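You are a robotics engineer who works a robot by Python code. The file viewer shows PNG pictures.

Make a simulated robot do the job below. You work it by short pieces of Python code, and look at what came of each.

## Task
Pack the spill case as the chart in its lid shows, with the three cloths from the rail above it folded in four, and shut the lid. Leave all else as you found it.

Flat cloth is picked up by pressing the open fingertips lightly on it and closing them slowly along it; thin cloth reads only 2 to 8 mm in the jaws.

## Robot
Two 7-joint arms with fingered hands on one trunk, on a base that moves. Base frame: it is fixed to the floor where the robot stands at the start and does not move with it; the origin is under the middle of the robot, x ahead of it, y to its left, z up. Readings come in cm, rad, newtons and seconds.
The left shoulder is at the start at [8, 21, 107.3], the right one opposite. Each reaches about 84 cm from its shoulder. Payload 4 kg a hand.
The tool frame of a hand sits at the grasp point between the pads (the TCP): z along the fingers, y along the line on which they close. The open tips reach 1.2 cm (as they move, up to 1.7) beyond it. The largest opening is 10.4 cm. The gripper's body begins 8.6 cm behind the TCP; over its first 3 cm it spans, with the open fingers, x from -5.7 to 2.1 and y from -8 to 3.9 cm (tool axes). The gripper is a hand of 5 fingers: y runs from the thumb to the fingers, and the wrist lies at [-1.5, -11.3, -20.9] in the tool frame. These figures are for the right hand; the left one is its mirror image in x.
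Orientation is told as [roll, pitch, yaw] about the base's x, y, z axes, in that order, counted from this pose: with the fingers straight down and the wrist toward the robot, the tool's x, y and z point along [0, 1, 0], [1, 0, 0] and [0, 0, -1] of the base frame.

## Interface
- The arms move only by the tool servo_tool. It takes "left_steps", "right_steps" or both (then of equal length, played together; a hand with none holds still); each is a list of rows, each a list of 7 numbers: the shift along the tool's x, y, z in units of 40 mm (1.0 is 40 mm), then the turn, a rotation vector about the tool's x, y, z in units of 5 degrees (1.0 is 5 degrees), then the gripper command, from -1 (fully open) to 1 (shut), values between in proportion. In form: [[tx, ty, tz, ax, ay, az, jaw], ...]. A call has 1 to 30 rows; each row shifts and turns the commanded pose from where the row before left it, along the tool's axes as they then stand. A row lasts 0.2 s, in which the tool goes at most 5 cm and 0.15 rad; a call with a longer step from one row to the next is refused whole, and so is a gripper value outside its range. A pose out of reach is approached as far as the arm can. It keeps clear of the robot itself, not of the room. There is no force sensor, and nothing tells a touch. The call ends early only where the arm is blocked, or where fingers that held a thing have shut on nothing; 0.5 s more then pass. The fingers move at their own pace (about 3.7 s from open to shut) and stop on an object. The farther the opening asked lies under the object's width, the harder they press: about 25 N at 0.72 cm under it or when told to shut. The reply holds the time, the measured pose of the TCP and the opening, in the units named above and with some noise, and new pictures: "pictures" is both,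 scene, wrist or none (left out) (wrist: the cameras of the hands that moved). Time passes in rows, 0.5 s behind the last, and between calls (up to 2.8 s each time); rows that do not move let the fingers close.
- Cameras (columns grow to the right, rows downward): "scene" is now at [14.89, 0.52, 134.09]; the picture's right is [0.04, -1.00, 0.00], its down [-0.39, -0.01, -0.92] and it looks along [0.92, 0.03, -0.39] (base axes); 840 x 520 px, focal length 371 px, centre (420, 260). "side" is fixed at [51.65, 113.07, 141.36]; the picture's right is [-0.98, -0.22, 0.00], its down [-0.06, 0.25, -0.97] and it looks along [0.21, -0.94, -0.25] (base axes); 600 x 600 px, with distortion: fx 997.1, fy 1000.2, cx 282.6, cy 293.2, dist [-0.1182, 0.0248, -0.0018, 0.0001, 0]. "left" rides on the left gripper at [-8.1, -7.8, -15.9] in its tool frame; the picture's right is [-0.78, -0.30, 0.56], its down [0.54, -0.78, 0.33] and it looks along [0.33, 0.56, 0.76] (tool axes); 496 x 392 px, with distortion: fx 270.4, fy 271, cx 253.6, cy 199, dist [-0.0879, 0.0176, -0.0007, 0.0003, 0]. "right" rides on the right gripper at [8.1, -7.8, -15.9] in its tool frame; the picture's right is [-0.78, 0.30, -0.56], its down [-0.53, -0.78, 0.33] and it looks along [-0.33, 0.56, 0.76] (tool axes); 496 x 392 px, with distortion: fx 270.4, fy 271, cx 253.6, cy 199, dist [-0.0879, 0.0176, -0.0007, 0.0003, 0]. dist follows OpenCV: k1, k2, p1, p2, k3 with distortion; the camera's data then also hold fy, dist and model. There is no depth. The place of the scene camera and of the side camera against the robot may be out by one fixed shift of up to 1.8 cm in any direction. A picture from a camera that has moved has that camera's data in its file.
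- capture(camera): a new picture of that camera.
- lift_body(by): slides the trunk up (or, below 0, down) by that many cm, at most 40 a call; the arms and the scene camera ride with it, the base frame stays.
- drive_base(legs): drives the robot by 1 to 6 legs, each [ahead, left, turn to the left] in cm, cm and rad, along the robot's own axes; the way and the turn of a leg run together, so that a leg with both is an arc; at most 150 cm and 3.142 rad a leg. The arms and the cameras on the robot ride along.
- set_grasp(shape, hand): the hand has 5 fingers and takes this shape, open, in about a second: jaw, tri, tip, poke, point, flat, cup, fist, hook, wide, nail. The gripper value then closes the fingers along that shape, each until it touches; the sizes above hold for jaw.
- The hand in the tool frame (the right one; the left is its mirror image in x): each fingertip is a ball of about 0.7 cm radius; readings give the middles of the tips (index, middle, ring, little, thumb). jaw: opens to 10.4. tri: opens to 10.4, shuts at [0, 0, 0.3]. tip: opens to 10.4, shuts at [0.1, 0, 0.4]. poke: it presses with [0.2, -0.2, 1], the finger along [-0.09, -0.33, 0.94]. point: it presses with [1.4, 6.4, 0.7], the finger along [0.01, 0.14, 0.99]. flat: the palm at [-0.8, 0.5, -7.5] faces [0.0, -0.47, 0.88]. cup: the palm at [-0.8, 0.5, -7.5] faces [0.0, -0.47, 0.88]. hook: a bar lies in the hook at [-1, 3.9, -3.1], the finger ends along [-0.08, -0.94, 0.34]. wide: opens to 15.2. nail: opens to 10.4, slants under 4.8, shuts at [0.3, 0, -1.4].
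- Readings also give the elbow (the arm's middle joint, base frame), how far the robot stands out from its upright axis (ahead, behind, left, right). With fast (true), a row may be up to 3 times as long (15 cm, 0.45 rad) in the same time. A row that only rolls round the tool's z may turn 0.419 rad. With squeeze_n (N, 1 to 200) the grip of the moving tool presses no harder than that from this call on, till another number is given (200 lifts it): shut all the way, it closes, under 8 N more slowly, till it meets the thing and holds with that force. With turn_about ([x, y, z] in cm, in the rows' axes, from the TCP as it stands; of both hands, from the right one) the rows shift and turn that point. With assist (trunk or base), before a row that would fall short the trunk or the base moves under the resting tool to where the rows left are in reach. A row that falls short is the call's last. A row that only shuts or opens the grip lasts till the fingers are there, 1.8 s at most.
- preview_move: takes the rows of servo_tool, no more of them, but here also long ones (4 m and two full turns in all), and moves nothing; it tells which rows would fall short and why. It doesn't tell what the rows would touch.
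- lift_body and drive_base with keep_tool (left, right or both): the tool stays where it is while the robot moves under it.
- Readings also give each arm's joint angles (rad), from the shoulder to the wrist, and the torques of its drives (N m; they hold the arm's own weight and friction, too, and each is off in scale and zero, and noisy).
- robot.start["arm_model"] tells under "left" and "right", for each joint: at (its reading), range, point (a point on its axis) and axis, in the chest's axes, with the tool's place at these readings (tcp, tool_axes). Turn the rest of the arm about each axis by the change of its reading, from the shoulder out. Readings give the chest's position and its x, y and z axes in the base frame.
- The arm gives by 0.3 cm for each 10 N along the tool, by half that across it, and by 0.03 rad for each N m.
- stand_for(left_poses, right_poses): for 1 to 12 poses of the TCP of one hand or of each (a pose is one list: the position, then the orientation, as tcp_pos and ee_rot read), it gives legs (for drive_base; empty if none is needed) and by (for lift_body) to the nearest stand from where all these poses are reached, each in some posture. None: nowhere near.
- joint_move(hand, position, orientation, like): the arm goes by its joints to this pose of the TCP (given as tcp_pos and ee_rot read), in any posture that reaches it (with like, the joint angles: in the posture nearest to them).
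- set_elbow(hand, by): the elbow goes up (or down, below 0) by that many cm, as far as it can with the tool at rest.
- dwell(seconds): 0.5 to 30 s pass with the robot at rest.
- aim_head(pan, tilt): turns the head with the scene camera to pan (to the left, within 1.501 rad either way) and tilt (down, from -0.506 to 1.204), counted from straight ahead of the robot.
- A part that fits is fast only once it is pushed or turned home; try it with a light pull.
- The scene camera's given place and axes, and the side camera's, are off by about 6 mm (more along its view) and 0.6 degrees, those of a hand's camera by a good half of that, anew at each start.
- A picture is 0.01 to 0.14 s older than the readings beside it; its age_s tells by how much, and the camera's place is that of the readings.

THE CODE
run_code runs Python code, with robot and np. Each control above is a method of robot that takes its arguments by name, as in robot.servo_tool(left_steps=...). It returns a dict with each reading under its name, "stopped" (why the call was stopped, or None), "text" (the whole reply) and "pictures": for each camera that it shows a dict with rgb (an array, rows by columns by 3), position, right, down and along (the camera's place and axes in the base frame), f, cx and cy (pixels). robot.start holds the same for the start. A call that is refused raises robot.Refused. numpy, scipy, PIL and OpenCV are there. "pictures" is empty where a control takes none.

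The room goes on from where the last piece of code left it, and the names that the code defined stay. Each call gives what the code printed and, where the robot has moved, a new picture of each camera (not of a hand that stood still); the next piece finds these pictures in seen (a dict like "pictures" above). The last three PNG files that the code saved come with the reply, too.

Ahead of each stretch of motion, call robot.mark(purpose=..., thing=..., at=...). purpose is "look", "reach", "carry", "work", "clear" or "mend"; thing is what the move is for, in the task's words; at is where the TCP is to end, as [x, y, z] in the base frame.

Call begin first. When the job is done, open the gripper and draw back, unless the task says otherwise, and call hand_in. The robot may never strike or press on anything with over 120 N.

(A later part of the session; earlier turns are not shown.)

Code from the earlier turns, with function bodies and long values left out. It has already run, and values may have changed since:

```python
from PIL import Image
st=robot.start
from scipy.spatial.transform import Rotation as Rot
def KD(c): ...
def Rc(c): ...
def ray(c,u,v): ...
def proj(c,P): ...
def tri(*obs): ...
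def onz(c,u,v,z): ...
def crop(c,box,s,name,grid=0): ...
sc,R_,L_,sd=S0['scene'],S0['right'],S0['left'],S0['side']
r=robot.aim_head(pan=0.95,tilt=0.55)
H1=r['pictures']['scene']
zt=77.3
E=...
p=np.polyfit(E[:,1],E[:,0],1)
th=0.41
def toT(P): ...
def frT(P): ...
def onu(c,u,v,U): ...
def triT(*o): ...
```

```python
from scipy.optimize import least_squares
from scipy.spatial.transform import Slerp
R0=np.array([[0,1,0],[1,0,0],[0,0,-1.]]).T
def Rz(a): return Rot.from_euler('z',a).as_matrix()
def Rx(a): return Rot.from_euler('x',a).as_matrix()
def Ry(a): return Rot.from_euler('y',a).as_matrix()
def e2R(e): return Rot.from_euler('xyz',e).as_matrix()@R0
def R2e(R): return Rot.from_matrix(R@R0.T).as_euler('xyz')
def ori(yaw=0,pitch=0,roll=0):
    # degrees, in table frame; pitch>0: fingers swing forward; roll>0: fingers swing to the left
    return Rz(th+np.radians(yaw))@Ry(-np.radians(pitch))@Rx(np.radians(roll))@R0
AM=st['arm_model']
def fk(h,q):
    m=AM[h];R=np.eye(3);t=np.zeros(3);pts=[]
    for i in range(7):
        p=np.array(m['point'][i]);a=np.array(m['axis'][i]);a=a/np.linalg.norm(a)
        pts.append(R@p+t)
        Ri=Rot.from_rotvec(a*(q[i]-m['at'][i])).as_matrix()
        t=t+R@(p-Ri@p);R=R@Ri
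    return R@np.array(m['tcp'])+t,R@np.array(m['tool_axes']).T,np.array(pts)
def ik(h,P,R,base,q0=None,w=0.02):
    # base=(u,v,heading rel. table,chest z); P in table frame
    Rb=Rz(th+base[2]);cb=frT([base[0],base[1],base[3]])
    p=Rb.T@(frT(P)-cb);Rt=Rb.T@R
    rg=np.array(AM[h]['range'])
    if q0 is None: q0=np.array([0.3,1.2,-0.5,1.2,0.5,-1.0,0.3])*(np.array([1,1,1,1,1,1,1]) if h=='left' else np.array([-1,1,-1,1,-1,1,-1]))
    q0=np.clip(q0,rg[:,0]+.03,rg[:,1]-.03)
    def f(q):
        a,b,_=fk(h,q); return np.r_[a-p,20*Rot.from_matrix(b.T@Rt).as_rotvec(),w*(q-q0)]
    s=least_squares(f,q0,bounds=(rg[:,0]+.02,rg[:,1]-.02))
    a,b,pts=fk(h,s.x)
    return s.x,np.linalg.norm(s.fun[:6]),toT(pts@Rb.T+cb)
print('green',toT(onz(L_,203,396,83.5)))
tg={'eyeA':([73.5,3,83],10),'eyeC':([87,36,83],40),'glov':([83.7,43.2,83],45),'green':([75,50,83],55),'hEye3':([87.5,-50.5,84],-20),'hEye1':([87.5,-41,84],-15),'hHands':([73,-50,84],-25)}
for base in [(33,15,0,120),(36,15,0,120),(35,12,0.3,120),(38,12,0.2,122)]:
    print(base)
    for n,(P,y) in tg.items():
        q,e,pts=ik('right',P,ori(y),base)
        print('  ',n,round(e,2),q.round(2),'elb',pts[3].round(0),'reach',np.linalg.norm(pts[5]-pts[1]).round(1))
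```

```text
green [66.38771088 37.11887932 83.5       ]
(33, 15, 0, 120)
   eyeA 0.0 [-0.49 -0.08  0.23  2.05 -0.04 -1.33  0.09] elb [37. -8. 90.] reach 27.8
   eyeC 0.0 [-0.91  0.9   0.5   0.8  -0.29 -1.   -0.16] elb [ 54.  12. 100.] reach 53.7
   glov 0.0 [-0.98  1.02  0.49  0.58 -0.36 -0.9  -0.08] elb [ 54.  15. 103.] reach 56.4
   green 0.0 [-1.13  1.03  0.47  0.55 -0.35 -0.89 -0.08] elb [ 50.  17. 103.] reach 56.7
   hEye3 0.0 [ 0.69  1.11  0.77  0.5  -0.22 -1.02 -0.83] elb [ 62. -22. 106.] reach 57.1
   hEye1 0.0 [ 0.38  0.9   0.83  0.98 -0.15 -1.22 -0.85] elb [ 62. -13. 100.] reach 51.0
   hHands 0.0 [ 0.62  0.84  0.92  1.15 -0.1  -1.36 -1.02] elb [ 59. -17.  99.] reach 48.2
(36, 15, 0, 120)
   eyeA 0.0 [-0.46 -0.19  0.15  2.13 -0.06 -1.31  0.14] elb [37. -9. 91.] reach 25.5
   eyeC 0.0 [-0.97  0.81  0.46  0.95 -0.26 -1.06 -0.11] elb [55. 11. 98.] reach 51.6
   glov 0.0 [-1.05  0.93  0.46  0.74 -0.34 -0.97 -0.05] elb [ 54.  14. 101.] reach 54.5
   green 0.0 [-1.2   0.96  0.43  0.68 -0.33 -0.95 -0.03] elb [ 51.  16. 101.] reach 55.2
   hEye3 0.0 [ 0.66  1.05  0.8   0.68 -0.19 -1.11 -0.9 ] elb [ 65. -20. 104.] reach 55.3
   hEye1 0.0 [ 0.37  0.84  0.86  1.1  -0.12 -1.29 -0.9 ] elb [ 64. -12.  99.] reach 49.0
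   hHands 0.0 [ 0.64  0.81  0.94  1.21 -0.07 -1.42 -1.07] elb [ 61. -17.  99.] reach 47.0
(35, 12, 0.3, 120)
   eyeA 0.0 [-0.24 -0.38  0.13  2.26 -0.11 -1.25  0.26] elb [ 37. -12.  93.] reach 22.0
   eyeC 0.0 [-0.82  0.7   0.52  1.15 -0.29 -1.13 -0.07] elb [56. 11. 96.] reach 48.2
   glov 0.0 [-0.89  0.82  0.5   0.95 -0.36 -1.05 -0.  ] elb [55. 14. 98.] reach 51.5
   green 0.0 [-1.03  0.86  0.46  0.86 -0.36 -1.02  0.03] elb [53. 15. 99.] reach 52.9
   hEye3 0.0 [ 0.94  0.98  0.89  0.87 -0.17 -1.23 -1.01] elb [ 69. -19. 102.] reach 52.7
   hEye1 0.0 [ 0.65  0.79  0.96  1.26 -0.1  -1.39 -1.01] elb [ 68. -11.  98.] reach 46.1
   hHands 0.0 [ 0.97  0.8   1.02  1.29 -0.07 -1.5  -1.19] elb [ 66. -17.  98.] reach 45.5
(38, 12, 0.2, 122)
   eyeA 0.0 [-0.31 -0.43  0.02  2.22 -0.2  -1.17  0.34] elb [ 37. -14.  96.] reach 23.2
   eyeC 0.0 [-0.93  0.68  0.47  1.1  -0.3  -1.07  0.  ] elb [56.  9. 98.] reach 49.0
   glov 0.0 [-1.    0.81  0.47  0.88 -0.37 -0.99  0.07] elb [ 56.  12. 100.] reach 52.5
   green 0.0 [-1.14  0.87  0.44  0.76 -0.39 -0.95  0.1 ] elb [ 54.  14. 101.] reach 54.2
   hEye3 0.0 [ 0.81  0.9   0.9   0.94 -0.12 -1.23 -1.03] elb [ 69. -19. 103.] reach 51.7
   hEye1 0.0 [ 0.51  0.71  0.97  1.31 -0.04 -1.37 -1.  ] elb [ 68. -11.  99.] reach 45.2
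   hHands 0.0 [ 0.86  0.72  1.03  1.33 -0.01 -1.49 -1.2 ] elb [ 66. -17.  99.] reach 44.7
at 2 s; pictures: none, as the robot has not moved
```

```python
last=dict(r)
def upd(x):
    global last
    last=x; return x
def pose(h,x=None):
    x=x or last; return toT(x[h+'_tcp_pos']), e2R(x[h+'_ee_rot'])
jawcmd={'left':-1.,'right':-1.}
def w2g(w,W=10.4): return float(np.clip(1-2*w/W,-1,1))
def plan(W,v=4.0,blend=4.0,wmax=0.13,acc=0.45):
    # W: hand -> list of (P in table frame, R, width or None); v: cm per row (one, or one per segment)
    hs=list(W);K=len(W[hs[0]]);D={}
    for h in hs:
        P0,Q0=pose(h);Ps=[P0];Rs=[Q0];G=[jawcmd[h]]
        for P,R,w in W[h]:
            Ps.append(np.array(P,float) if P is not None else Ps[-1]);Rs.append(R if R is not None else Rs[-1]);G.append(G[-1] if w is None else w2g(w))
        q=Rot.from_matrix(np.array(Rs)).as_quat()
        for i in range(1,K+1):
            if q[i]@q[i-1]<0:q[i]*=-1
        D[h]=(np.array(Ps),q,np.array(G))
    v=np.ones(K)*v; bl=np.ones(K+1)*blend if np.isscalar(blend) else np.r_[0,blend,0]
    L=np.max([np.linalg.norm(np.diff(D[h][0],axis=0),axis=1) for h in hs],0)+1e-6
    I=np.eye(K+1);ws=[I[0]];vs=[v[0]]
    for i in range(1,K+1):
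        a=min(.5,bl[i]/L[i-1]) if i<K else 0
        e=(1-a)*I[i]+a*I[i-1];s=ws[-1]
        for t in np.linspace(0,1,60)[1:]: ws.append(s+(e-s)*t);vs.append(v[i-1])
        if i<K:
            b=min(.5,bl[i]/L[i]);f=(1-b)*I[i]+b*I[i+1]
            for t in np.linspace(0,1,40)[1:]: ws.append((1-t)**2*e+2*t*(1-t)*I[i]+t*t*f);vs.append(v[i-1]*(1-t)+v[i]*t)
    ws=np.array(ws);vs=np.array(vs);dt=np.zeros(len(ws)-1);dl=np.zeros(len(ws)-1)
    for h in hs:
        P=ws@D[h][0];Q=Rot.from_quat(ws@D[h][1])
        dp=np.linalg.norm(np.diff(P,axis=0),axis=1);da=(Q[:-1].inv()*Q[1:]).magnitude()
        dt=np.maximum(dt,np.maximum(dp/vs[1:],da/wmax));dl=np.maximum(dl,np.maximum(dp,da*30))
    dl=dl+1e-7;sp=dl/np.maximum(dt,1e-9);A=acc*4
    sp=np.r_[0.3,sp];sp[-1]=min(sp[-1],0.3)
    for i in range(1,len(sp)): sp[i]=min(sp[i],np.sqrt(sp[i-1]**2+2*A*dl[i-1]))
    for i in range(len(sp)-2,-1,-1): sp[i]=min(sp[i],np.sqrt(sp[i+1]**2+2*A*dl[i]))
    T=np.r_[0,np.cumsum(np.maximum(dt,dl/((sp[1:]+sp[:-1])/2)))];n=max(1,int(np.ceil(T[-1])))
    tt=np.linspace(0,T[-1],n+1);wi=np.array([np.interp(tt,T,ws[:,k]) for k in range(K+1)]).T
    out={}
    for h in hs:
        P=frT(wi@D[h][0]);Q=Rot.from_quat(wi@D[h][1]);G=wi@D[h][2];rows=[]
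        for k in range(n):
            t=Q[k].inv().apply(P[k+1]-P[k])/4;a=np.degrees((Q[k].inv()*Q[k+1]).as_rotvec())/5
            rows.append([float(x) for x in np.r_[t,a,np.clip(G[k+1],-1,1)]])
        out[h]=rows
    return out
def rpy(R):
    M=Rz(-th)@R@R0.T; y,p,ro=Rot.from_matrix(M).as_euler('ZYX',degrees=True); return np.array([y,-p,ro]).round(1)
def show(x=None,hs=('left','right')):
    x=x or last
    if x.get('stopped'): print('STOPPED',x['stopped'])
    for h in hs:
        P,R=pose(h,x);print(h,'T',P.round(2),'ypr',rpy(R),'w',x[h+'_width'],'q',x[h+'_joint angles'],'elb',toT(x[h+'_elbow']).round(0))
    b=x['robot x, y, heading'];print('base',toT([b[0],b[1],0])[:2].round(1),round(b[2]-th,3),'chest z',x['chest position'][2],'t',x['time'])
def run(rows,pictures=None,**kw):
    n=len(next(iter(rows.values())));k=0;parts=int(np.ceil(n/30));m=int(np.ceil(n/parts))
    while k<n:
        a={h+'_steps':rows[h][k:k+m] for h in rows};k+=m
        if pictures and k>=n:a['pictures']=pictures
        x=upd(robot.servo_tool(**a,**kw))
        for h in rows: jawcmd[h]=a[h+'_steps'][-1][6]
        if x['stopped']: print('STOPPED',x['stopped']);print(x['text'][:600]);break
    return x
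def go(left=None,right=None,pictures=None,v=4.0,blend=4.0,wmax=0.13,**kw):
    W={h:w for h,w in(('left',left),('right',right)) if w}
    return run(plan(W,v,blend,wmax),pictures,**kw)
def prev(left=None,right=None,**kw):
    W={h:w for h,w in(('left',left),('right',right)) if w};rows=plan(W,**kw)
    n=len(next(iter(rows.values())))
    if n>30: rows=plan(W,v=4.0*n/27,wmax=0.13*n/27,blend=kw.get('blend',4.0))
    x=robot.preview_move(**{h+'_steps':rows[h] for h in rows});print(n,'rows:',x['text'][:700]);return x
def grip(left=None,right=None,n=1,pictures=None,**kw):
    return run({h:[[0,0,0,0,0,0,w2g(w)]]*n for h,w in(('left',left),('right',right)) if w is not None},pictures,**kw)
show()
print('cabinet',toT(onz(H1,277,320,0)),toT(onz(H1,122,432,0)))
print('door wall',toT(onz(R_,147,312,0)),toT(onz(R_,143,391,0)))
Lp=toT([27,46,96]);Rp=toT([42,-14,86])
x=prev(left=[(Lp,ori(-np.degrees(th)-25),None)],right=[(Rp,ori(-np.degrees(th)+10),None)])
```

```text
left T [ 56.57  -2.1  116.17] ypr [-23.6  -0.    0. ] w 10.37 q [0.572, 1.827, -0.661, 1.339, 1.115, -2.014, 0.567] elb [ 44.  22. 113.]
right T [ 45.84 -37.38 118.92] ypr [-23.4  -0.2  -0.1] w 10.37 q [-0.438, 1.852, 0.529, 1.063, -0.862, -2.018, -0.328] elb [ 28. -21. 114.]
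base [ 0.  -0.3] -0.411 chest z 107.24 t 1.6
cabinet [104.27853293 149.64374743   0.        ] [ 28.06598095 149.09945422   0.        ]
door wall [ 40.87164417 -58.8201467    0.        ] [  8.9259016  -59.52002012   0.        ]
13 rows: every row is in reach
left fingertips at the last pose, as now bent (base frame): [[31.9, 43.0, 95.7], [32.7, 44.5, 95.6], [33.5, 46.0, 96.0], [33.9, 47.5, 97.9], [21.6, 48.5, 95.8]]
right fingertips at the last pose, as now bent (base frame): [[47.6, -12.5, 85.7], [48.0, -14.1, 85.6], [48.3, -15.8, 86.0], [48.3, -17.3, 87.9], [36.2, -15.1, 85.8]]
at 2 s; pictures: scene, side
```

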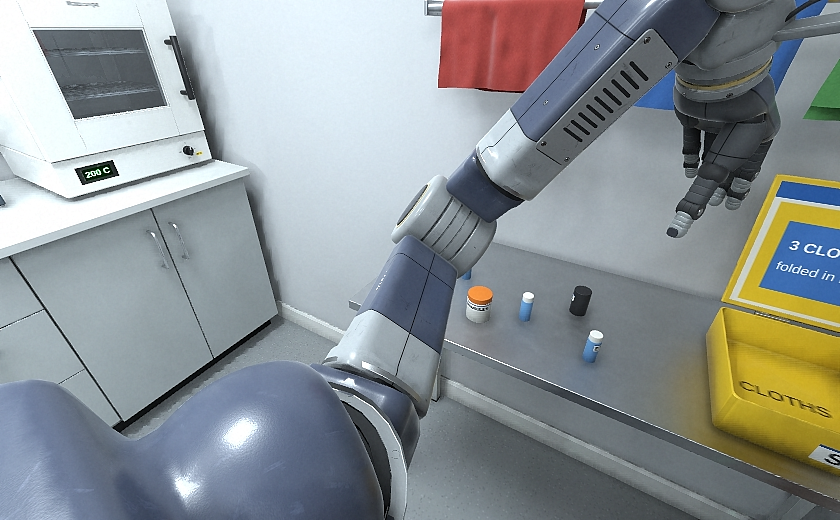

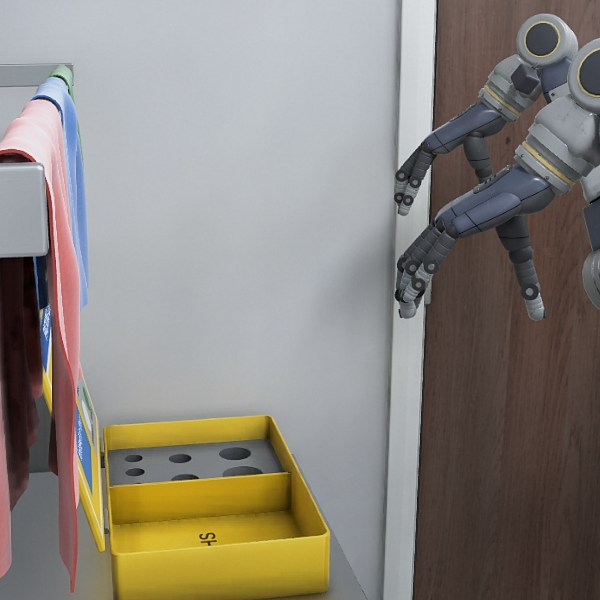

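```python
robot.mark(purpose="reach",thing="eye wash bottle",at=[42,-14,100])
x=go(left=[(Lp,ori(-np.degrees(th)-25),None)],right=[(Rp,ori(-np.degrees(th)+10),None)],pictures='both')
show(); V1=x['pictures']
x=upd(robot.lift_body(by=14)); show(); print(x['stands out'])
V2={k:robot.capture(camera=k)['pictures'][k] for k in ('scene','left','right')}
```

```text
left T [43.03 31.47 96.03] ypr [-48.3  -0.1  -0. ] w 10.37 q [1.845, 1.143, -0.7, 1.817, 1.696, -1.946, -0.532] elb [18. 43. 93.]
right T [ 32.97 -29.55  86.02] ypr [-13.4   0.3   0. ] w 10.37 q [-1.223, 1.194, 1.388, 2.22, -0.792, -1.597, -0.983] elb [17. -1. 96.]
base [ 0.  -0.3] -0.411 chest z 107.16 t 5.4
left T [ 43.09  31.41 109.94] ypr [-48.3  -0.1  -0. ] w 10.37 q [1.836, 1.131, -0.693, 1.82, 1.684, -1.955, -0.532] elb [ 18.  42. 107.]
right T [ 33.01 -29.61  99.94] ypr [-13.4   0.3  -0.1] w 10.37 q [-1.225, 1.197, 1.398, 2.218, -0.789, -1.59, -0.988] elb [ 17.  -1. 110.]
base [ 0.  -0.3] -0.411 chest z 121.26 t 7.7
[50.0, 27.0, 57.0, 29.0]
at 8 s; pictures: scene, right, left, side
```

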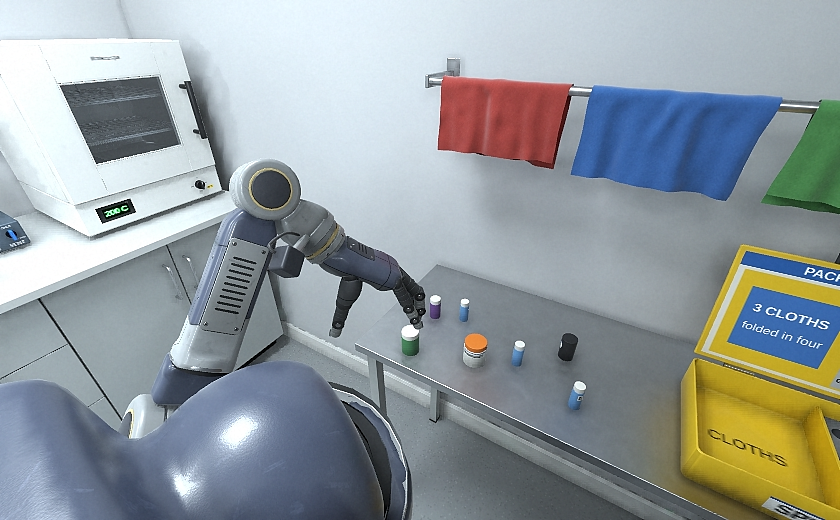

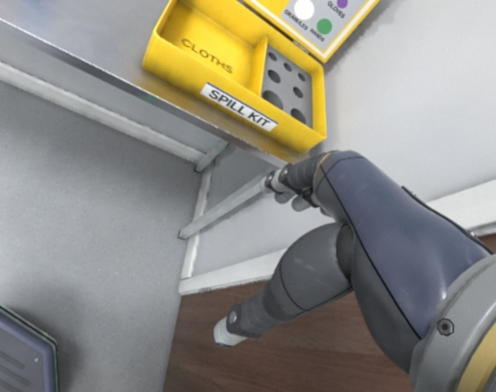

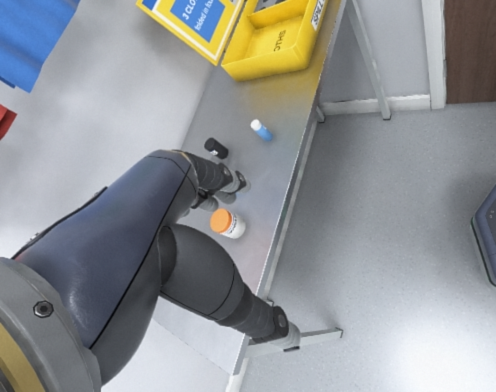

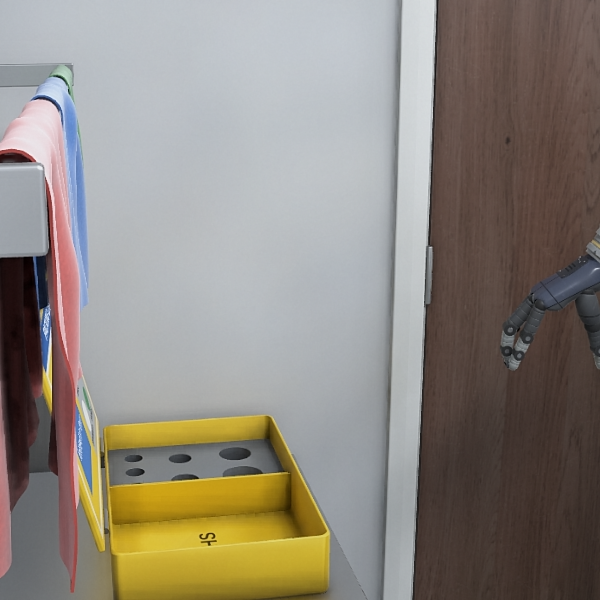

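```python
def leg(u,v,hd):
    b=last['robot x, y, heading'];d=Rz(-b[2])[:2,:2]@(frT([u,v,0])[:2]-np.array(b[:2]));t=th+hd-b[2]
    if abs(t)>1e-3:
        V=np.array([[np.sin(t),-(1-np.cos(t))],[1-np.cos(t),np.sin(t)]])/t;d=np.linalg.solve(V,d)
    return [float(d[0]),float(d[1]),float(t)]
lg=leg(33,14,0);print(lg)
robot.mark(purpose="reach",thing="eye wash bottle",at=[float(a) for a in frT([75,0,100])])
x=upd(robot.drive_base(legs=[lg]));show();V3=x['pictures']
x=upd(robot.aim_head(pan=-0.1,tilt=0.8));V4={k:robot.capture(camera=k)['pictures'][k] for k in ('scene','left','right','side')}
```

```text
[29.552553634518457, 20.87297366872776, 0.411]
left T [ 59.47  60.08 110.2 ] ypr [-24.6  -0.    0.2] w 10.37 q [1.838, 1.134, -0.689, 1.824, 1.689, -1.957, -0.529] elb [ 32.  60. 107.]
right T [ 74.9    0.18 100.03] ypr [10.3  0.4  0.1] w 10.37 q [-1.223, 1.197, 1.398, 2.224, -0.789, -1.593, -0.991] elb [ 49.  20. 110.]
base [33. 14.] 0.01 chest z 121.27 t 10.1
at 12 s; pictures: scene, right, left, side
```

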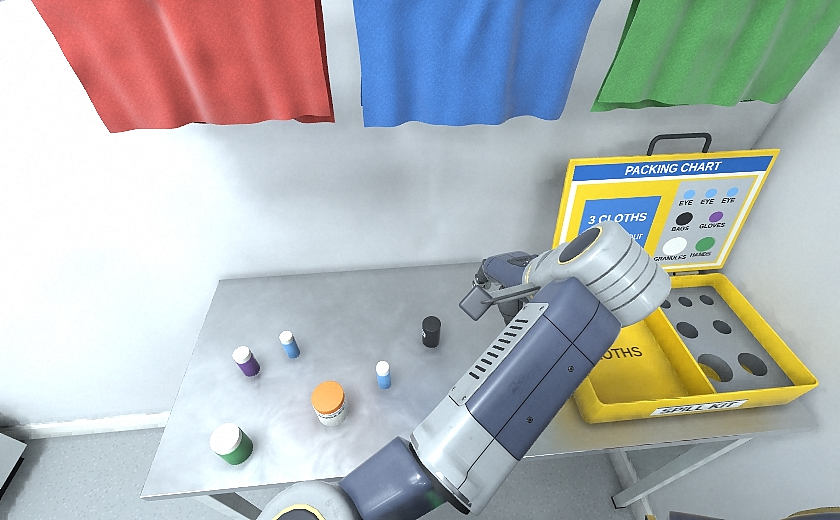

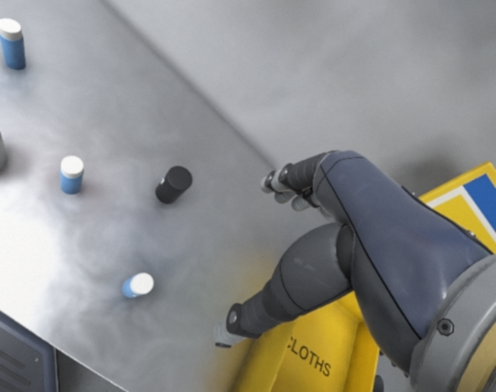

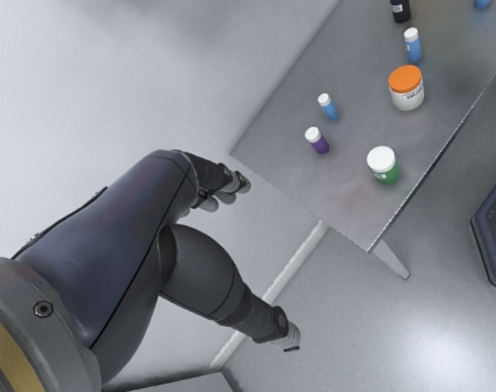

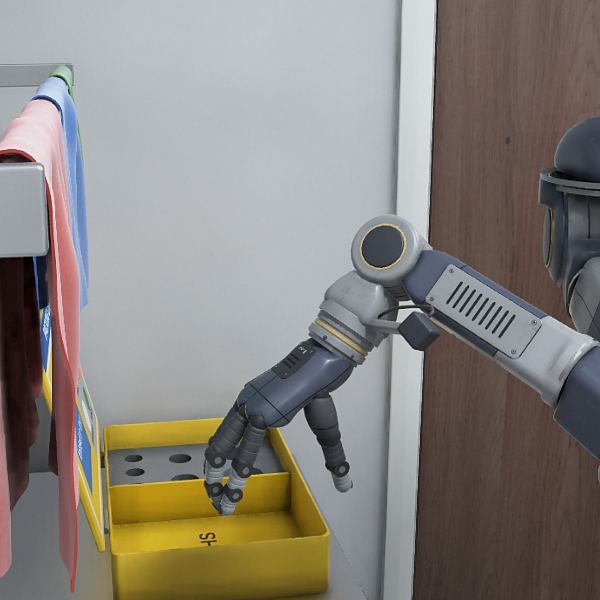

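```python
crop(V4['scene'],(200,300,460,480),5,'a.png',10)
crop(V4['scene'],(640,170,830,420),5,'b.png',10)
crop(V4['right'],(0,0,220,320),4,'c.png',10)
print(V1.keys())
```

```text
dict_keys(['scene', 'right', 'left'])
at 12 s; pictures: a.png, b.png, c.png
```

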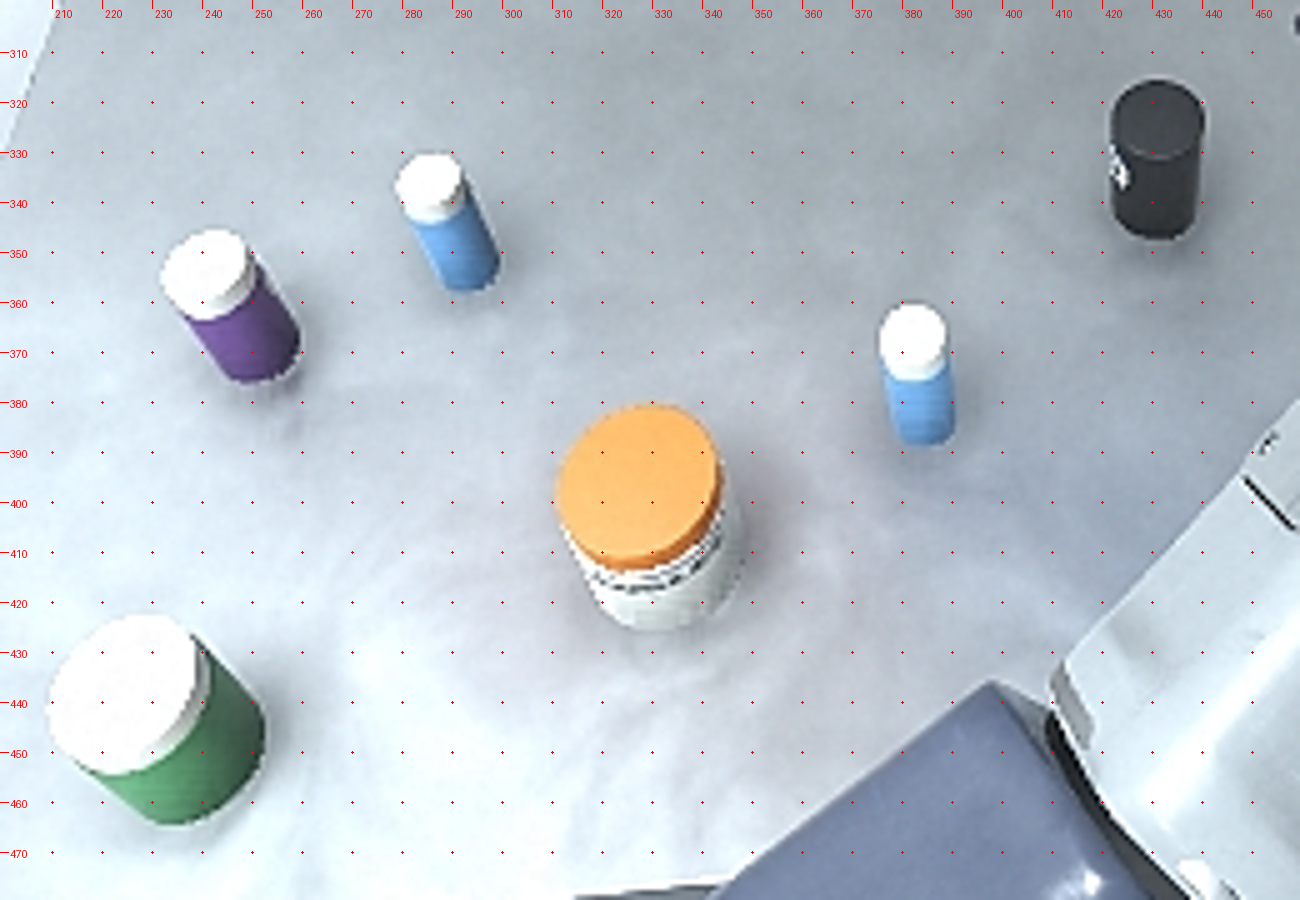

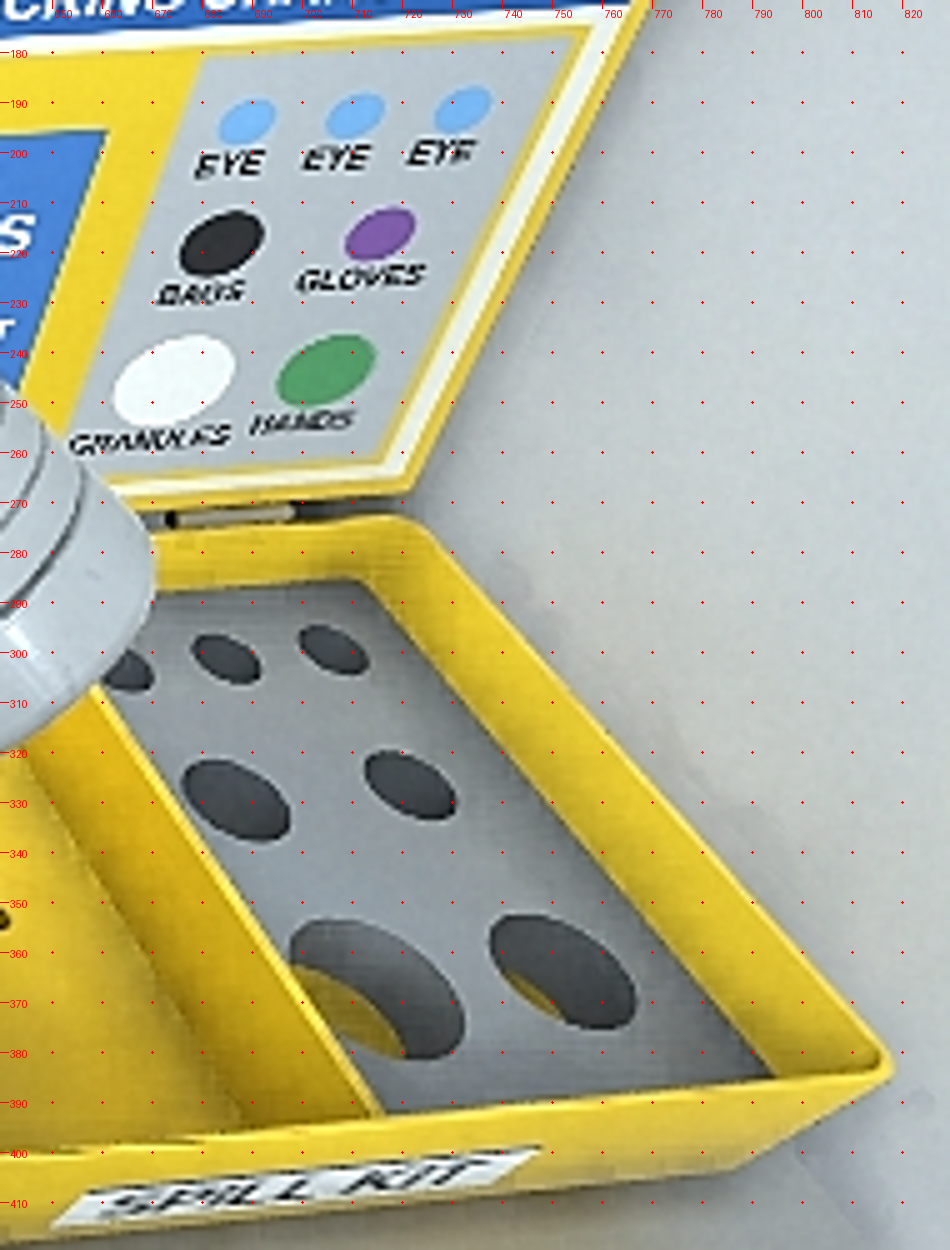

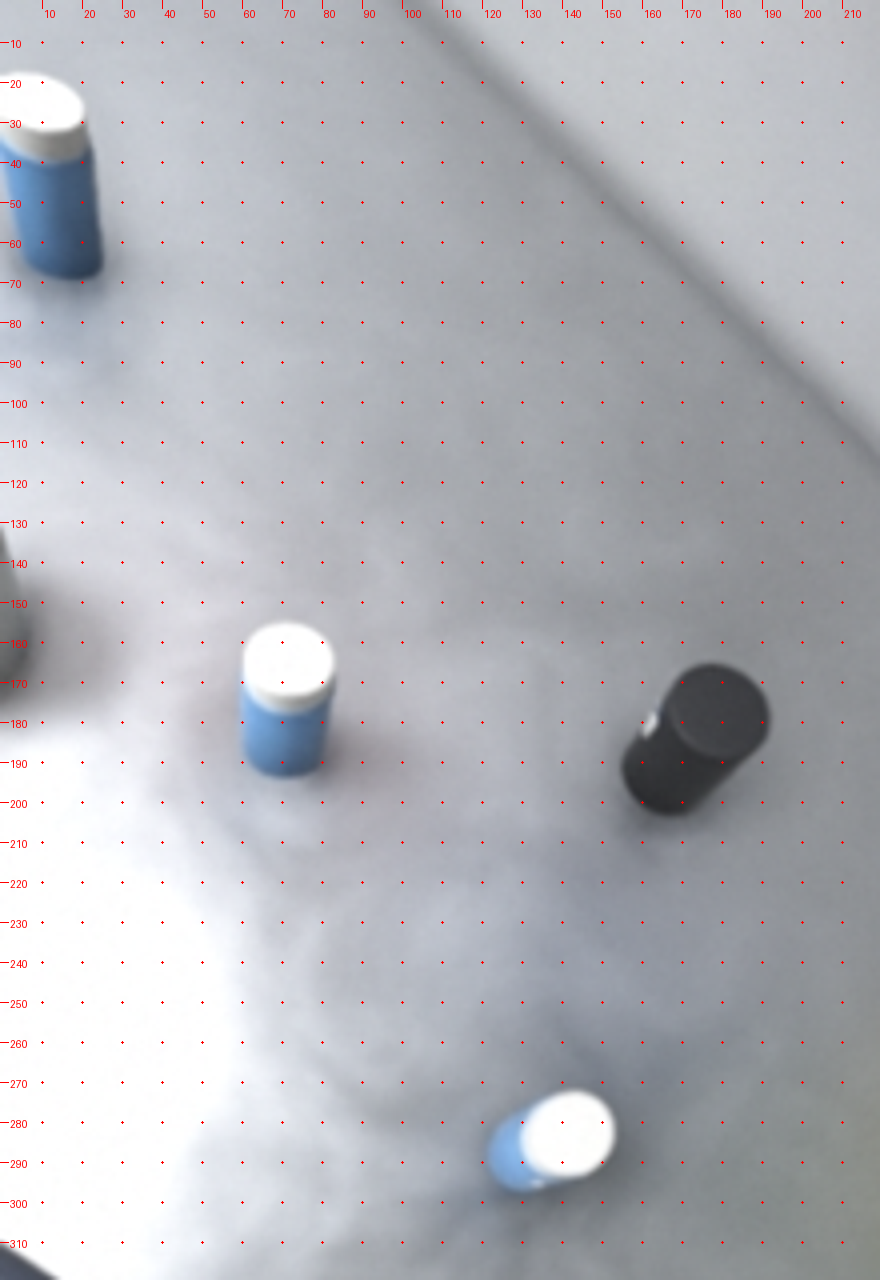

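```python
views={'S0s':('scene',sc),'S0r':('right',R_),'S0l':('left',L_),'S0d':('side',sd),'H1':('scene',H1),'V1s':('scene',V1['scene']),'V1r':('right',V1['right']),'V1l':('left',V1['left']),
'V2s':('scene',V2['scene']),'V2r':('right',V2['right']),'V2l':('left',V2['left']),'V3s':('scene',V3['scene']),'V4s':('scene',V4['scene']),'V4r':('right',V4['right']),'V4l':('left',V4['left'])}
obs={'V4s':dict(glov=(241,353),eyeC=(285.5,336),gran=(326.7,395.7),green=(224,436),eyeB=(382.3,366.3),bags=(431.2,323.1),e2=(684.8,301.3),e3=(706.3,299.4),hb=(686.8,329.5),hg=(721.6,326.5),hG=(715,367.4),hH=(752.1,363.8),c1=(689,193.6),c2=(710.6,192.5),c3=(732.2,191.3),cb=(683.8,218),cg=(715.7,216.2),cG=(674.4,245.6),cH=(704.7,243.5)),
'V4r':dict(eyeC=(9,25),eyeB=(71.5,164.3),bags=(179,176.8),eyeA=(141.3,283)),
'S0l':dict(e1=(356.25,65.75),e2=(367.75,50.25),e3=(379.5,34.75),hb=(383.5,68.5),hg=(402.25,42.5),hG=(419.25,75.75),hH=(439.5,47.25),eyeC=(169.5,320.8),glov=(157.8,351.2),gran=(212.8,335.8),bags=(233.8,233.8),cG=(321.75,25.75)),
'S0r':dict(e1=(173.5,109.75),e2=(191.5,116),e3=(208.5,121.75),hb=(175.25,133.25),hg=(203.5,142),hG=(173.75,163.5),hH=(203.5,170.75),c1=(210.25,13),c2=(228.75,23.25),c3=(245.75,32.75),cb=(204,37.25),cg=(230.25,50.75),cG=(193.5,62),cH=(219,73.25)),
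'S0s':dict(e1=(443.5,320),e2=(460,316.75),e3=(475.75,312.75),hb=(459,333.25),hg=(485,327),hG=(476.5,351.5),c1=(429.25,231.5),c2=(444,229.75),c3=(458.75,228),cb=(434,250.75),cg=(456.25,247.5),cG=(436.75,273.25),cH=(459,269.5),bags=(233.75,363.75),eyeA=(257.25,401.5),eyeB=(171.25,403),gran=(100.25,438.75),eyeC=(67,399.5),glov=(6.5,423.5)),
'S0d':dict(e3=(132.8,457.8),e2=(134.5,471.5),hg=(179.5,457.8),hH=(234.5,453.2)),
'V4l':dict(green=(381,158),gran=(405,78)),'V2s':dict(green=(410,331),gran=(476,342))}
CAL={k:np.zeros(6) for k in('scene','right','left','side')}
def cc(kind,c,cal=None,extra=None):
    p=(cal or CAL)[kind]+(0 if extra is None else extra);R=Rc(c);U,_,Vt=np.linalg.svd(R);R=U@Vt;d=dict(c)
    d['position']=np.array(c['position'])+R.T@p[:3]
    Rn=Rot.from_rotvec(p[3:]).as_matrix().T@R;d['right'],d['down'],d['along']=Rn
    return d
def pj(c,PT):
    Q=(frT(np.atleast_2d(PT))-c['position'])@Rc(c).T;x=Q[:,:2]/Q[:,2:3]
    if 'dist' in c:
        k1,k2,p1,p2,k3=c['dist'];r2=(x**2).sum(1);a,b=x[:,0],x[:,1];f=1+k1*r2+k2*r2*r2
        x=np.c_[a*f+2*p1*a*b+p2*(r2+2*a*a),b*f+p1*(r2+2*b*b)+2*p2*a*b]
    return x*[c['f'],c.get('fy',c['f'])]+[c['cx'],c['cy']]
SIG={'scene':np.r_[[1.2]*3,[.012]*3],'side':np.r_[[1.2]*3,[.012]*3],'right':np.r_[[.35]*3,[.006]*3],'left':np.r_[[.35]*3,[.006]*3]}
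def ba(obs,verbose=True):
    names=sorted({n for o in obs.values() for n in o});ks=list(CAL);vs=list(obs)
    names=[n for n in names if sum(n in o for o in obs.values())>1]
    X0=np.array([toT(tri(*[(views[v][1],*obs[v][n]) for v in obs if n in obs[v]])[0]) for n in names])
    def un(x): return {k:x[6*i:6*i+6] for i,k in enumerate(ks)},x[24:24+6*len(vs)].reshape(-1,6),x[24+6*len(vs):].reshape(-1,3)
    def f(x,det=False):
        cal,ex,X=un(x);res=[cal[k]/SIG[k] for k in ks]+[(ex/np.r_[[.06]*3,[.001]*3]).ravel()];dd={}
        for j,v in enumerate(vs):
            c=cc(views[v][0],views[v][1],cal,ex[j]);ns=[n for n in obs[v] if n in names]
            e=pj(c,X[[names.index(n) for n in ns]])-np.array([obs[v][n] for n in ns]);res.append(e.ravel()/.35);dd[v]=dict(zip(ns,np.linalg.norm(e,axis=1).round(1)))
        return dd if det else np.concatenate(res)
    s=least_squares(f,np.r_[np.zeros(24+6*len(vs)),X0.ravel()],loss='soft_l1',x_scale='jac')
    cal,ex,X=un(s.x);CAL.update(cal)
    cov=np.linalg.inv(s.jac.T@s.jac);sdv=np.sqrt(np.diag(cov))[24+6*len(vs):].reshape(-1,3)
    if verbose:
        for k in ks: print(k,cal[k][:3].round(2),np.degrees(cal[k][3:]).round(2))
        for v,d in f(s.x,True).items(): print(v,{a:float(b) for a,b in d.items() if b>0.5})
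        for n,a,b in zip(names,X,sdv): print(n,a.round(2),b.round(2))
    return dict(zip(names,X))
PT=ba(obs)
```

```text
scene [-0.5   0.4   0.23] [-0.23 -0.14  0.02]
right [-0.08 -0.19  0.11] [ 0.47 -0.08  0.21]
left [-0.16 -0.22  0.51] [-0.11 -0.11 -0.18]
side [0.33 0.36 0.12] [-0.06  0.16 -0.06]
V4s {}
V4r {}
S0l {'gran': 0.6}
S0r {}
S0s {'glov': 0.8}
S0d {}
V4l {}
V2s {}
bags [86.06  8.26 83.63] [0.28 0.21 0.33]
c1 [ 96.69 -39.86 103.06] [0.4  0.3  0.31]
c2 [ 96.74 -44.06 103.03] [0.41 0.32 0.32]
c3 [ 96.72 -48.24 103.04] [0.42 0.34 0.32]
cG [ 93.96 -40.94  92.45] [0.37 0.31 0.32]
cH [ 94.1  -47.42  92.36] [0.39 0.34 0.34]
cb [ 95.57 -40.78  98.19] [0.39 0.3  0.32]
cg [ 95.54 -47.17  98.18] [0.4  0.33 0.33]
e1 [ 87.88 -40.45  81.92] [0.39 0.32 0.38]
e2 [ 87.97 -45.17  81.8 ] [0.33 0.31 0.33]
e3 [ 87.97 -49.86  81.83] [0.33 0.33 0.34]
eyeA [72.38  3.48 84.14] [0.24 0.2  0.29]
eyeB [77.61 17.75 84.12] [0.23 0.21 0.3 ]
eyeC [85.47 35.5  84.11] [0.24 0.25 0.32]
glov [82.73 42.83 83.89] [0.26 0.29 0.33]
gran [73.48 27.04 83.67] [0.2  0.21 0.28]
green [68.29 41.97 84.11] [0.21 0.22 0.29]
hG [ 73.19 -41.76  81.89] [0.29 0.29 0.32]
hH [ 73.34 -49.12  81.7 ] [0.3  0.33 0.34]
hb [ 81.34 -41.52  81.76] [0.31 0.3  0.33]
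hg [ 81.37 -48.75  81.78] [0.32 0.32 0.33]
at 12 s; pictures: none, as the robot has not moved
```

```python
from scipy.ndimage import map_coordinates, gaussian_filter
from scipy.spatial import ConvexHull
from PIL import ImageDraw
def circ(C,r,n=48,ax=None):
    a=np.linspace(0,2*np.pi,n,endpoint=False);e1=np.array([1.,0,0]);e2=np.array([0,1.,0])
    if ax is not None:
        ax=np.array(ax,float)/np.linalg.norm(ax);e1=np.cross(e2,ax);e1/=np.linalg.norm(e1);e2=np.cross(ax,e1)
    return np.array(C)+r*(np.outer(np.cos(a),e1)+np.outer(np.sin(a),e2))
def cyl(c,top,r,h,ax=(0,0,1),n=48):
    ax=np.array(ax,float)/np.linalg.norm(ax)
    p=pj(c,np.r_[circ(top,r,n,ax),circ(np.array(top)-h*ax,r,n,ax)]);return p[ConvexHull(p).vertices]
def resamp(p,step=1.5):
    q=np.r_[p,p[:1]];s=np.r_[0,np.cumsum(np.linalg.norm(np.diff(q,axis=0),axis=1))];t=np.arange(0,s[-1],step)
    o=np.c_[np.interp(t,s,q[:,0]),np.interp(t,s,q[:,1])];d=np.roll(o,-1,0)-np.roll(o,1,0);n=np.c_[d[:,1],-d[:,0]];n/=np.linalg.norm(n,axis=1)[:,None]
    if ((o-o.mean(0))*n).sum()<0:n=-n
    return o,n
def edges(c,p,rng=2.5,thr=8):
    o,n=resamp(p);im=c['rgb'].astype(float);t=np.arange(-rng-.5,rng+.51,.25);xy=o[:,None]+n[:,None]*t[None,:,None]
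    pr=np.stack([map_coordinates(im[...,k],[xy[...,1],xy[...,0]],order=3,mode='nearest') for k in range(3)],-1)
    g=np.linalg.norm(pr[:,4:]-pr[:,:-4],axis=2);i=g.argmax(1);m=g.max(1);E=o+n*t[2:-2][i][:,None]
    ok=(m>thr)&(i>0)&(i<g.shape[1]-1)&(E[:,0]>2)&(E[:,1]>2)&(E[:,0]<im.shape[1]-3)&(E[:,1]<im.shape[0]-3)
    return E[ok]
def sdist(p,E):
    a=p;b=np.roll(p,-1,0);d=b-a;n=np.c_[d[:,1],-d[:,0]];n/=np.linalg.norm(n,axis=1)[:,None]+1e-12
    if ((a-a.mean(0))*n).sum()<0:n=-n
    return ((E[:,None]-a[None])*n[None]).sum(2).max(1)
def fitshape(cams,fn,x0,sig,its=(3,2,1.5),mask=None):
    x=np.array(x0,float);x0=x.copy()
    for rng in its:
        Es=[edges(c,fn(c,x),rng) for c in cams]
        if mask: Es=[E[mask(c,E)] for c,E in zip(cams,Es)]
        s=least_squares(lambda y:np.concatenate([sdist(fn(c,y),E)/.4 for c,E in zip(cams,Es) if len(E)]+[(y-x0)/sig]),x,loss='cauchy');x=s.x
    return x,float(np.median(np.abs(s.fun))*.4)
def overlay(c,polys,box,s,name,pts=None):
    im=Image.fromarray(c['rgb']).crop(box);im=im.resize((im.width*s,im.height*s),Image.BICUBIC);d=ImageDraw.Draw(im)
    for p in polys:
        q=(np.r_[p,p[:1]]-box[:2]+.5)*s;d.line([tuple(a) for a in q],fill=(255,0,0))
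    if pts is not None:
        for a in (np.array(pts)-box[:2]+.5)*s: d.ellipse([a[0]-2,a[1]-2,a[0]+2,a[1]+2],fill=(255,0,255))
    im.save(name)
def C(v): return cc(*views[v])
RB=dict(eyeA=1.3,eyeB=1.3,eyeC=1.3,bags=1.8,glov=1.65,gran=2.8,green=2.3);B={}
use=dict(eyeA=['V4r','V2s','S0s','V2l','H1'],eyeB=['V4r','V2s','S0s','V4s','V4l'],eyeC=['V4r','V2s','S0s','V4s','V4l'],bags=['V4r','V2s','S0s','V4s','V2l'],glov=['V2s','V4s','V4l','S0l'],gran=['V2s','V4s','V4l','S0s'],green=['V2s','V4s','V4l'])
for n in RB:
    x,e=fitshape([C(v) for v in use[n]],lambda c,x:cyl(c,x[:3],x[3],x[2]-x[4]),np.r_[PT[n],RB[n],77.3],np.array([.3,.3,.3,.5,1]));B[n]=x;print(n,x.round(2),round(e,2))
RH=dict(e1=1.5,e2=1.5,e3=1.5,hb=2.1,hg=1.8,hG=3.1,hH=2.6);Hh={}
for n in RH:
    x,e=fitshape([C(v) for v in ['S0r','S0l','S0s']+(['V4s'] if n!='e1' else [])+(['S0d'] if n in('e2','e3','hg','hH') else [])],lambda c,x:pj(c,circ(x[:3],x[3])),np.r_[PT[n],RH[n]],np.array([.3,.3,.3,.5]));Hh[n]=x;print(n,x.round(2),round(e,2))
c=C('V4l');overlay(c,[cyl(c,x[:3],x[3],x[2]-x[4]) for x in B.values()],(280,0,496,200),5,'a.png')
c=C('V4r');overlay(c,[cyl(c,x[:3],x[3],x[2]-x[4]) for x in B.values()],(0,130,330,370),4,'b.png')
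```

```text
eyeA [72.44  3.47 84.23  1.14 78.02] 0.29
eyeB [77.74 17.86 83.98  1.11 77.57] 0.47
eyeC [85.61 35.68 84.    1.15 77.68] 0.26
bags [85.93  8.27 83.95  1.72 78.08] 0.25
glov [82.86 43.05 83.99  1.44 77.91] 0.25
gran [73.5  27.04 83.87  2.57 77.56] 0.46
green [68.35 41.96 84.1   2.14 77.72] 0.26
e1 [ 88.02 -40.56  81.69   1.28] 0.25
e2 [ 87.95 -45.2   81.77   1.29] 0.24
e3 [ 87.96 -49.88  81.78   1.28] 0.24
hb [ 81.44 -41.63  81.63   1.9 ] 0.24
hg [ 81.37 -48.73  81.76   1.59] 0.03
hG [ 73.39 -41.96  81.61   2.8 ] 0.25
hH [ 73.35 -49.08  81.72   2.29] 0.24
at 12 s; pictures: a.png, b.png
```

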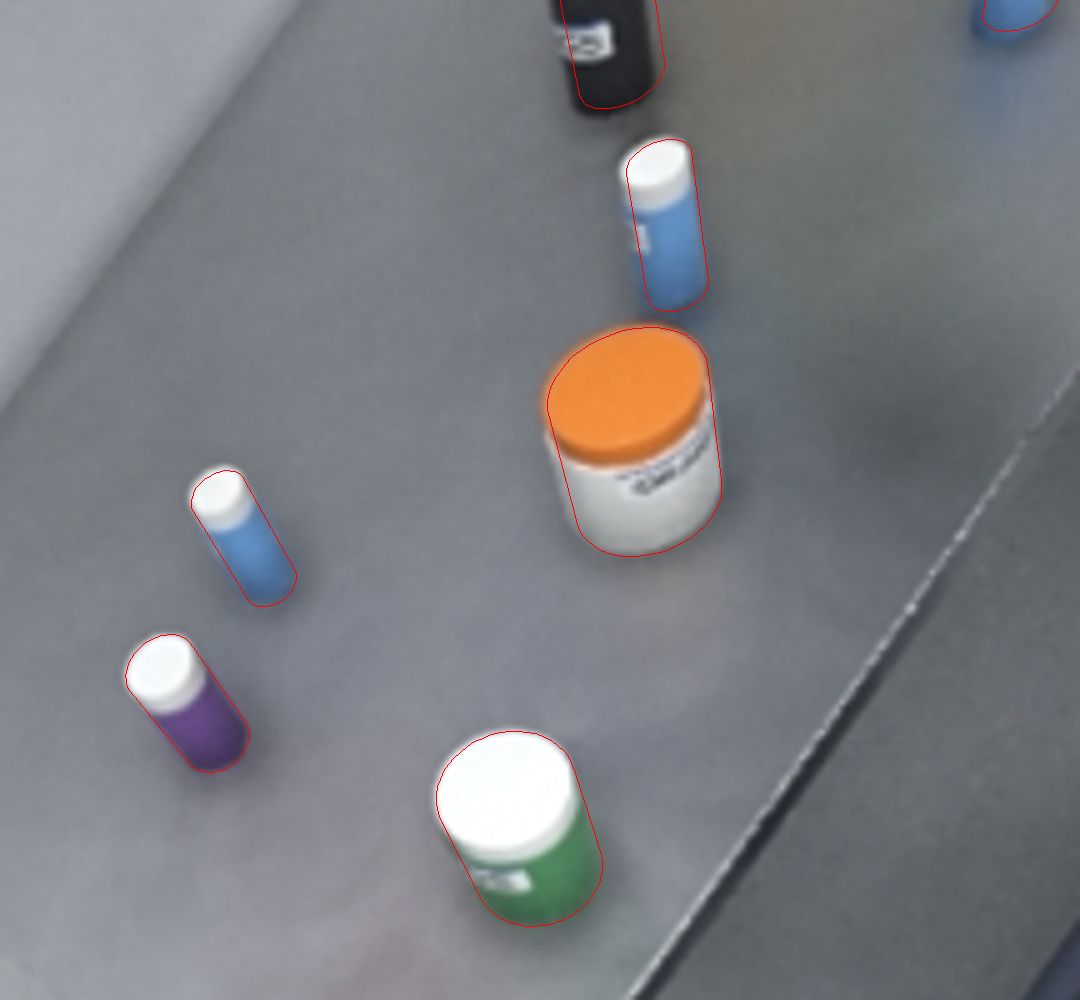

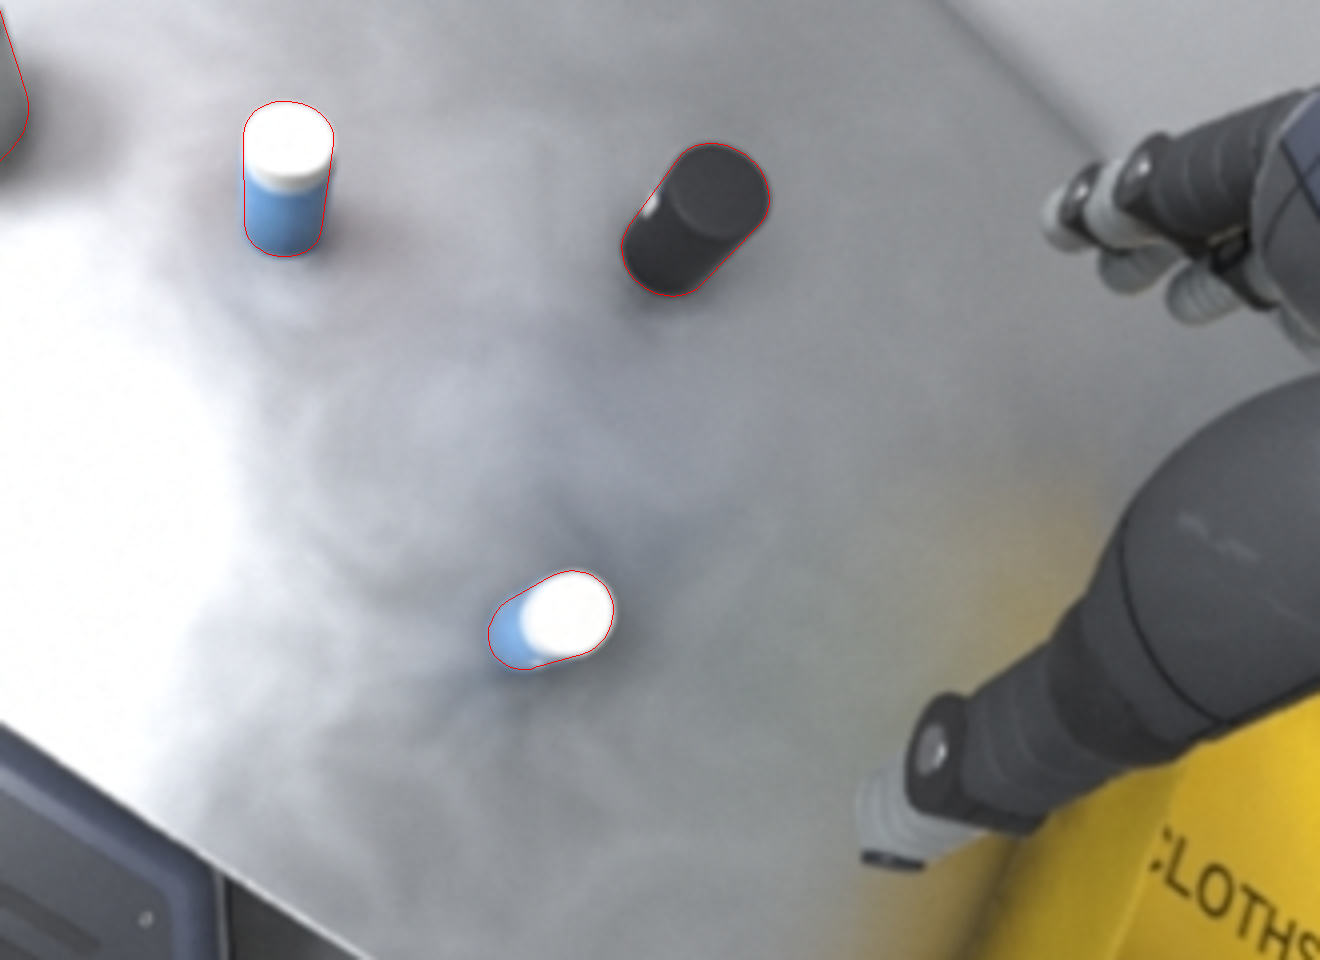

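```python
def mk(p,t,P): robot.mark(purpose=p,thing=t,at=[round(float(a),1) for a in frT(P)])
mk('reach','eye wash bottle',[72.4,3.5,83.1])
x=upd(robot.set_grasp(shape='tri',hand='right'));print(x['right_fingertips'],x['right_width'])
x=go(right=[([72.44,3.47,88],ori(5),4.6)],v=1.6,pictures='wrist');show(hs=['right']);print(x['right_fingertips'])
V5=robot.capture(camera='right')['pictures']['right'];views['V5r']=('right',V5)
def tips(h,x=None):
    x=x or last;P,R=pose(h,x);return P+toT(np.array(x[h+'_fingertips'])@R.T)
def ball(c,P,r=.7):
    d=np.array(P)-toT(c['position']);return pj(c,circ(P,r,24,d))
c=C('V5r');overlay(c,[cyl(c,x[:3],x[3],x[2]-x[4]) for x in B.values()]+[ball(c,p) for p in tips('right')],(130,150,400,392),4,'a.png')
```

```text
[[0.95, 5.82, 0.39], [-0.94, 5.86, 0.44], [-2.52, -0.84, -5.07], [-3.48, -0.9, -5.47], [0.05, -5.84, 0.24]] 10.21
right T [72.39  3.35 88.09] ypr [ 5.  -0.  -0.1] w 4.42 q [-1.644, 1.0, 1.906, 2.164, -0.496, -1.148, -0.754] elb [ 37.  19. 106.]
base [33.1 14. ] 0.01 chest z 121.29 t 15.7
[[0.91, 2.99, 0.43], [-0.75, 3.04, 0.44], [-2.55, -0.73, -5.41], [-3.71, -0.76, -6.2], [-0.05, -2.97, 0.29]]
at 16 s; pictures: scene, right, side, a.png
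```

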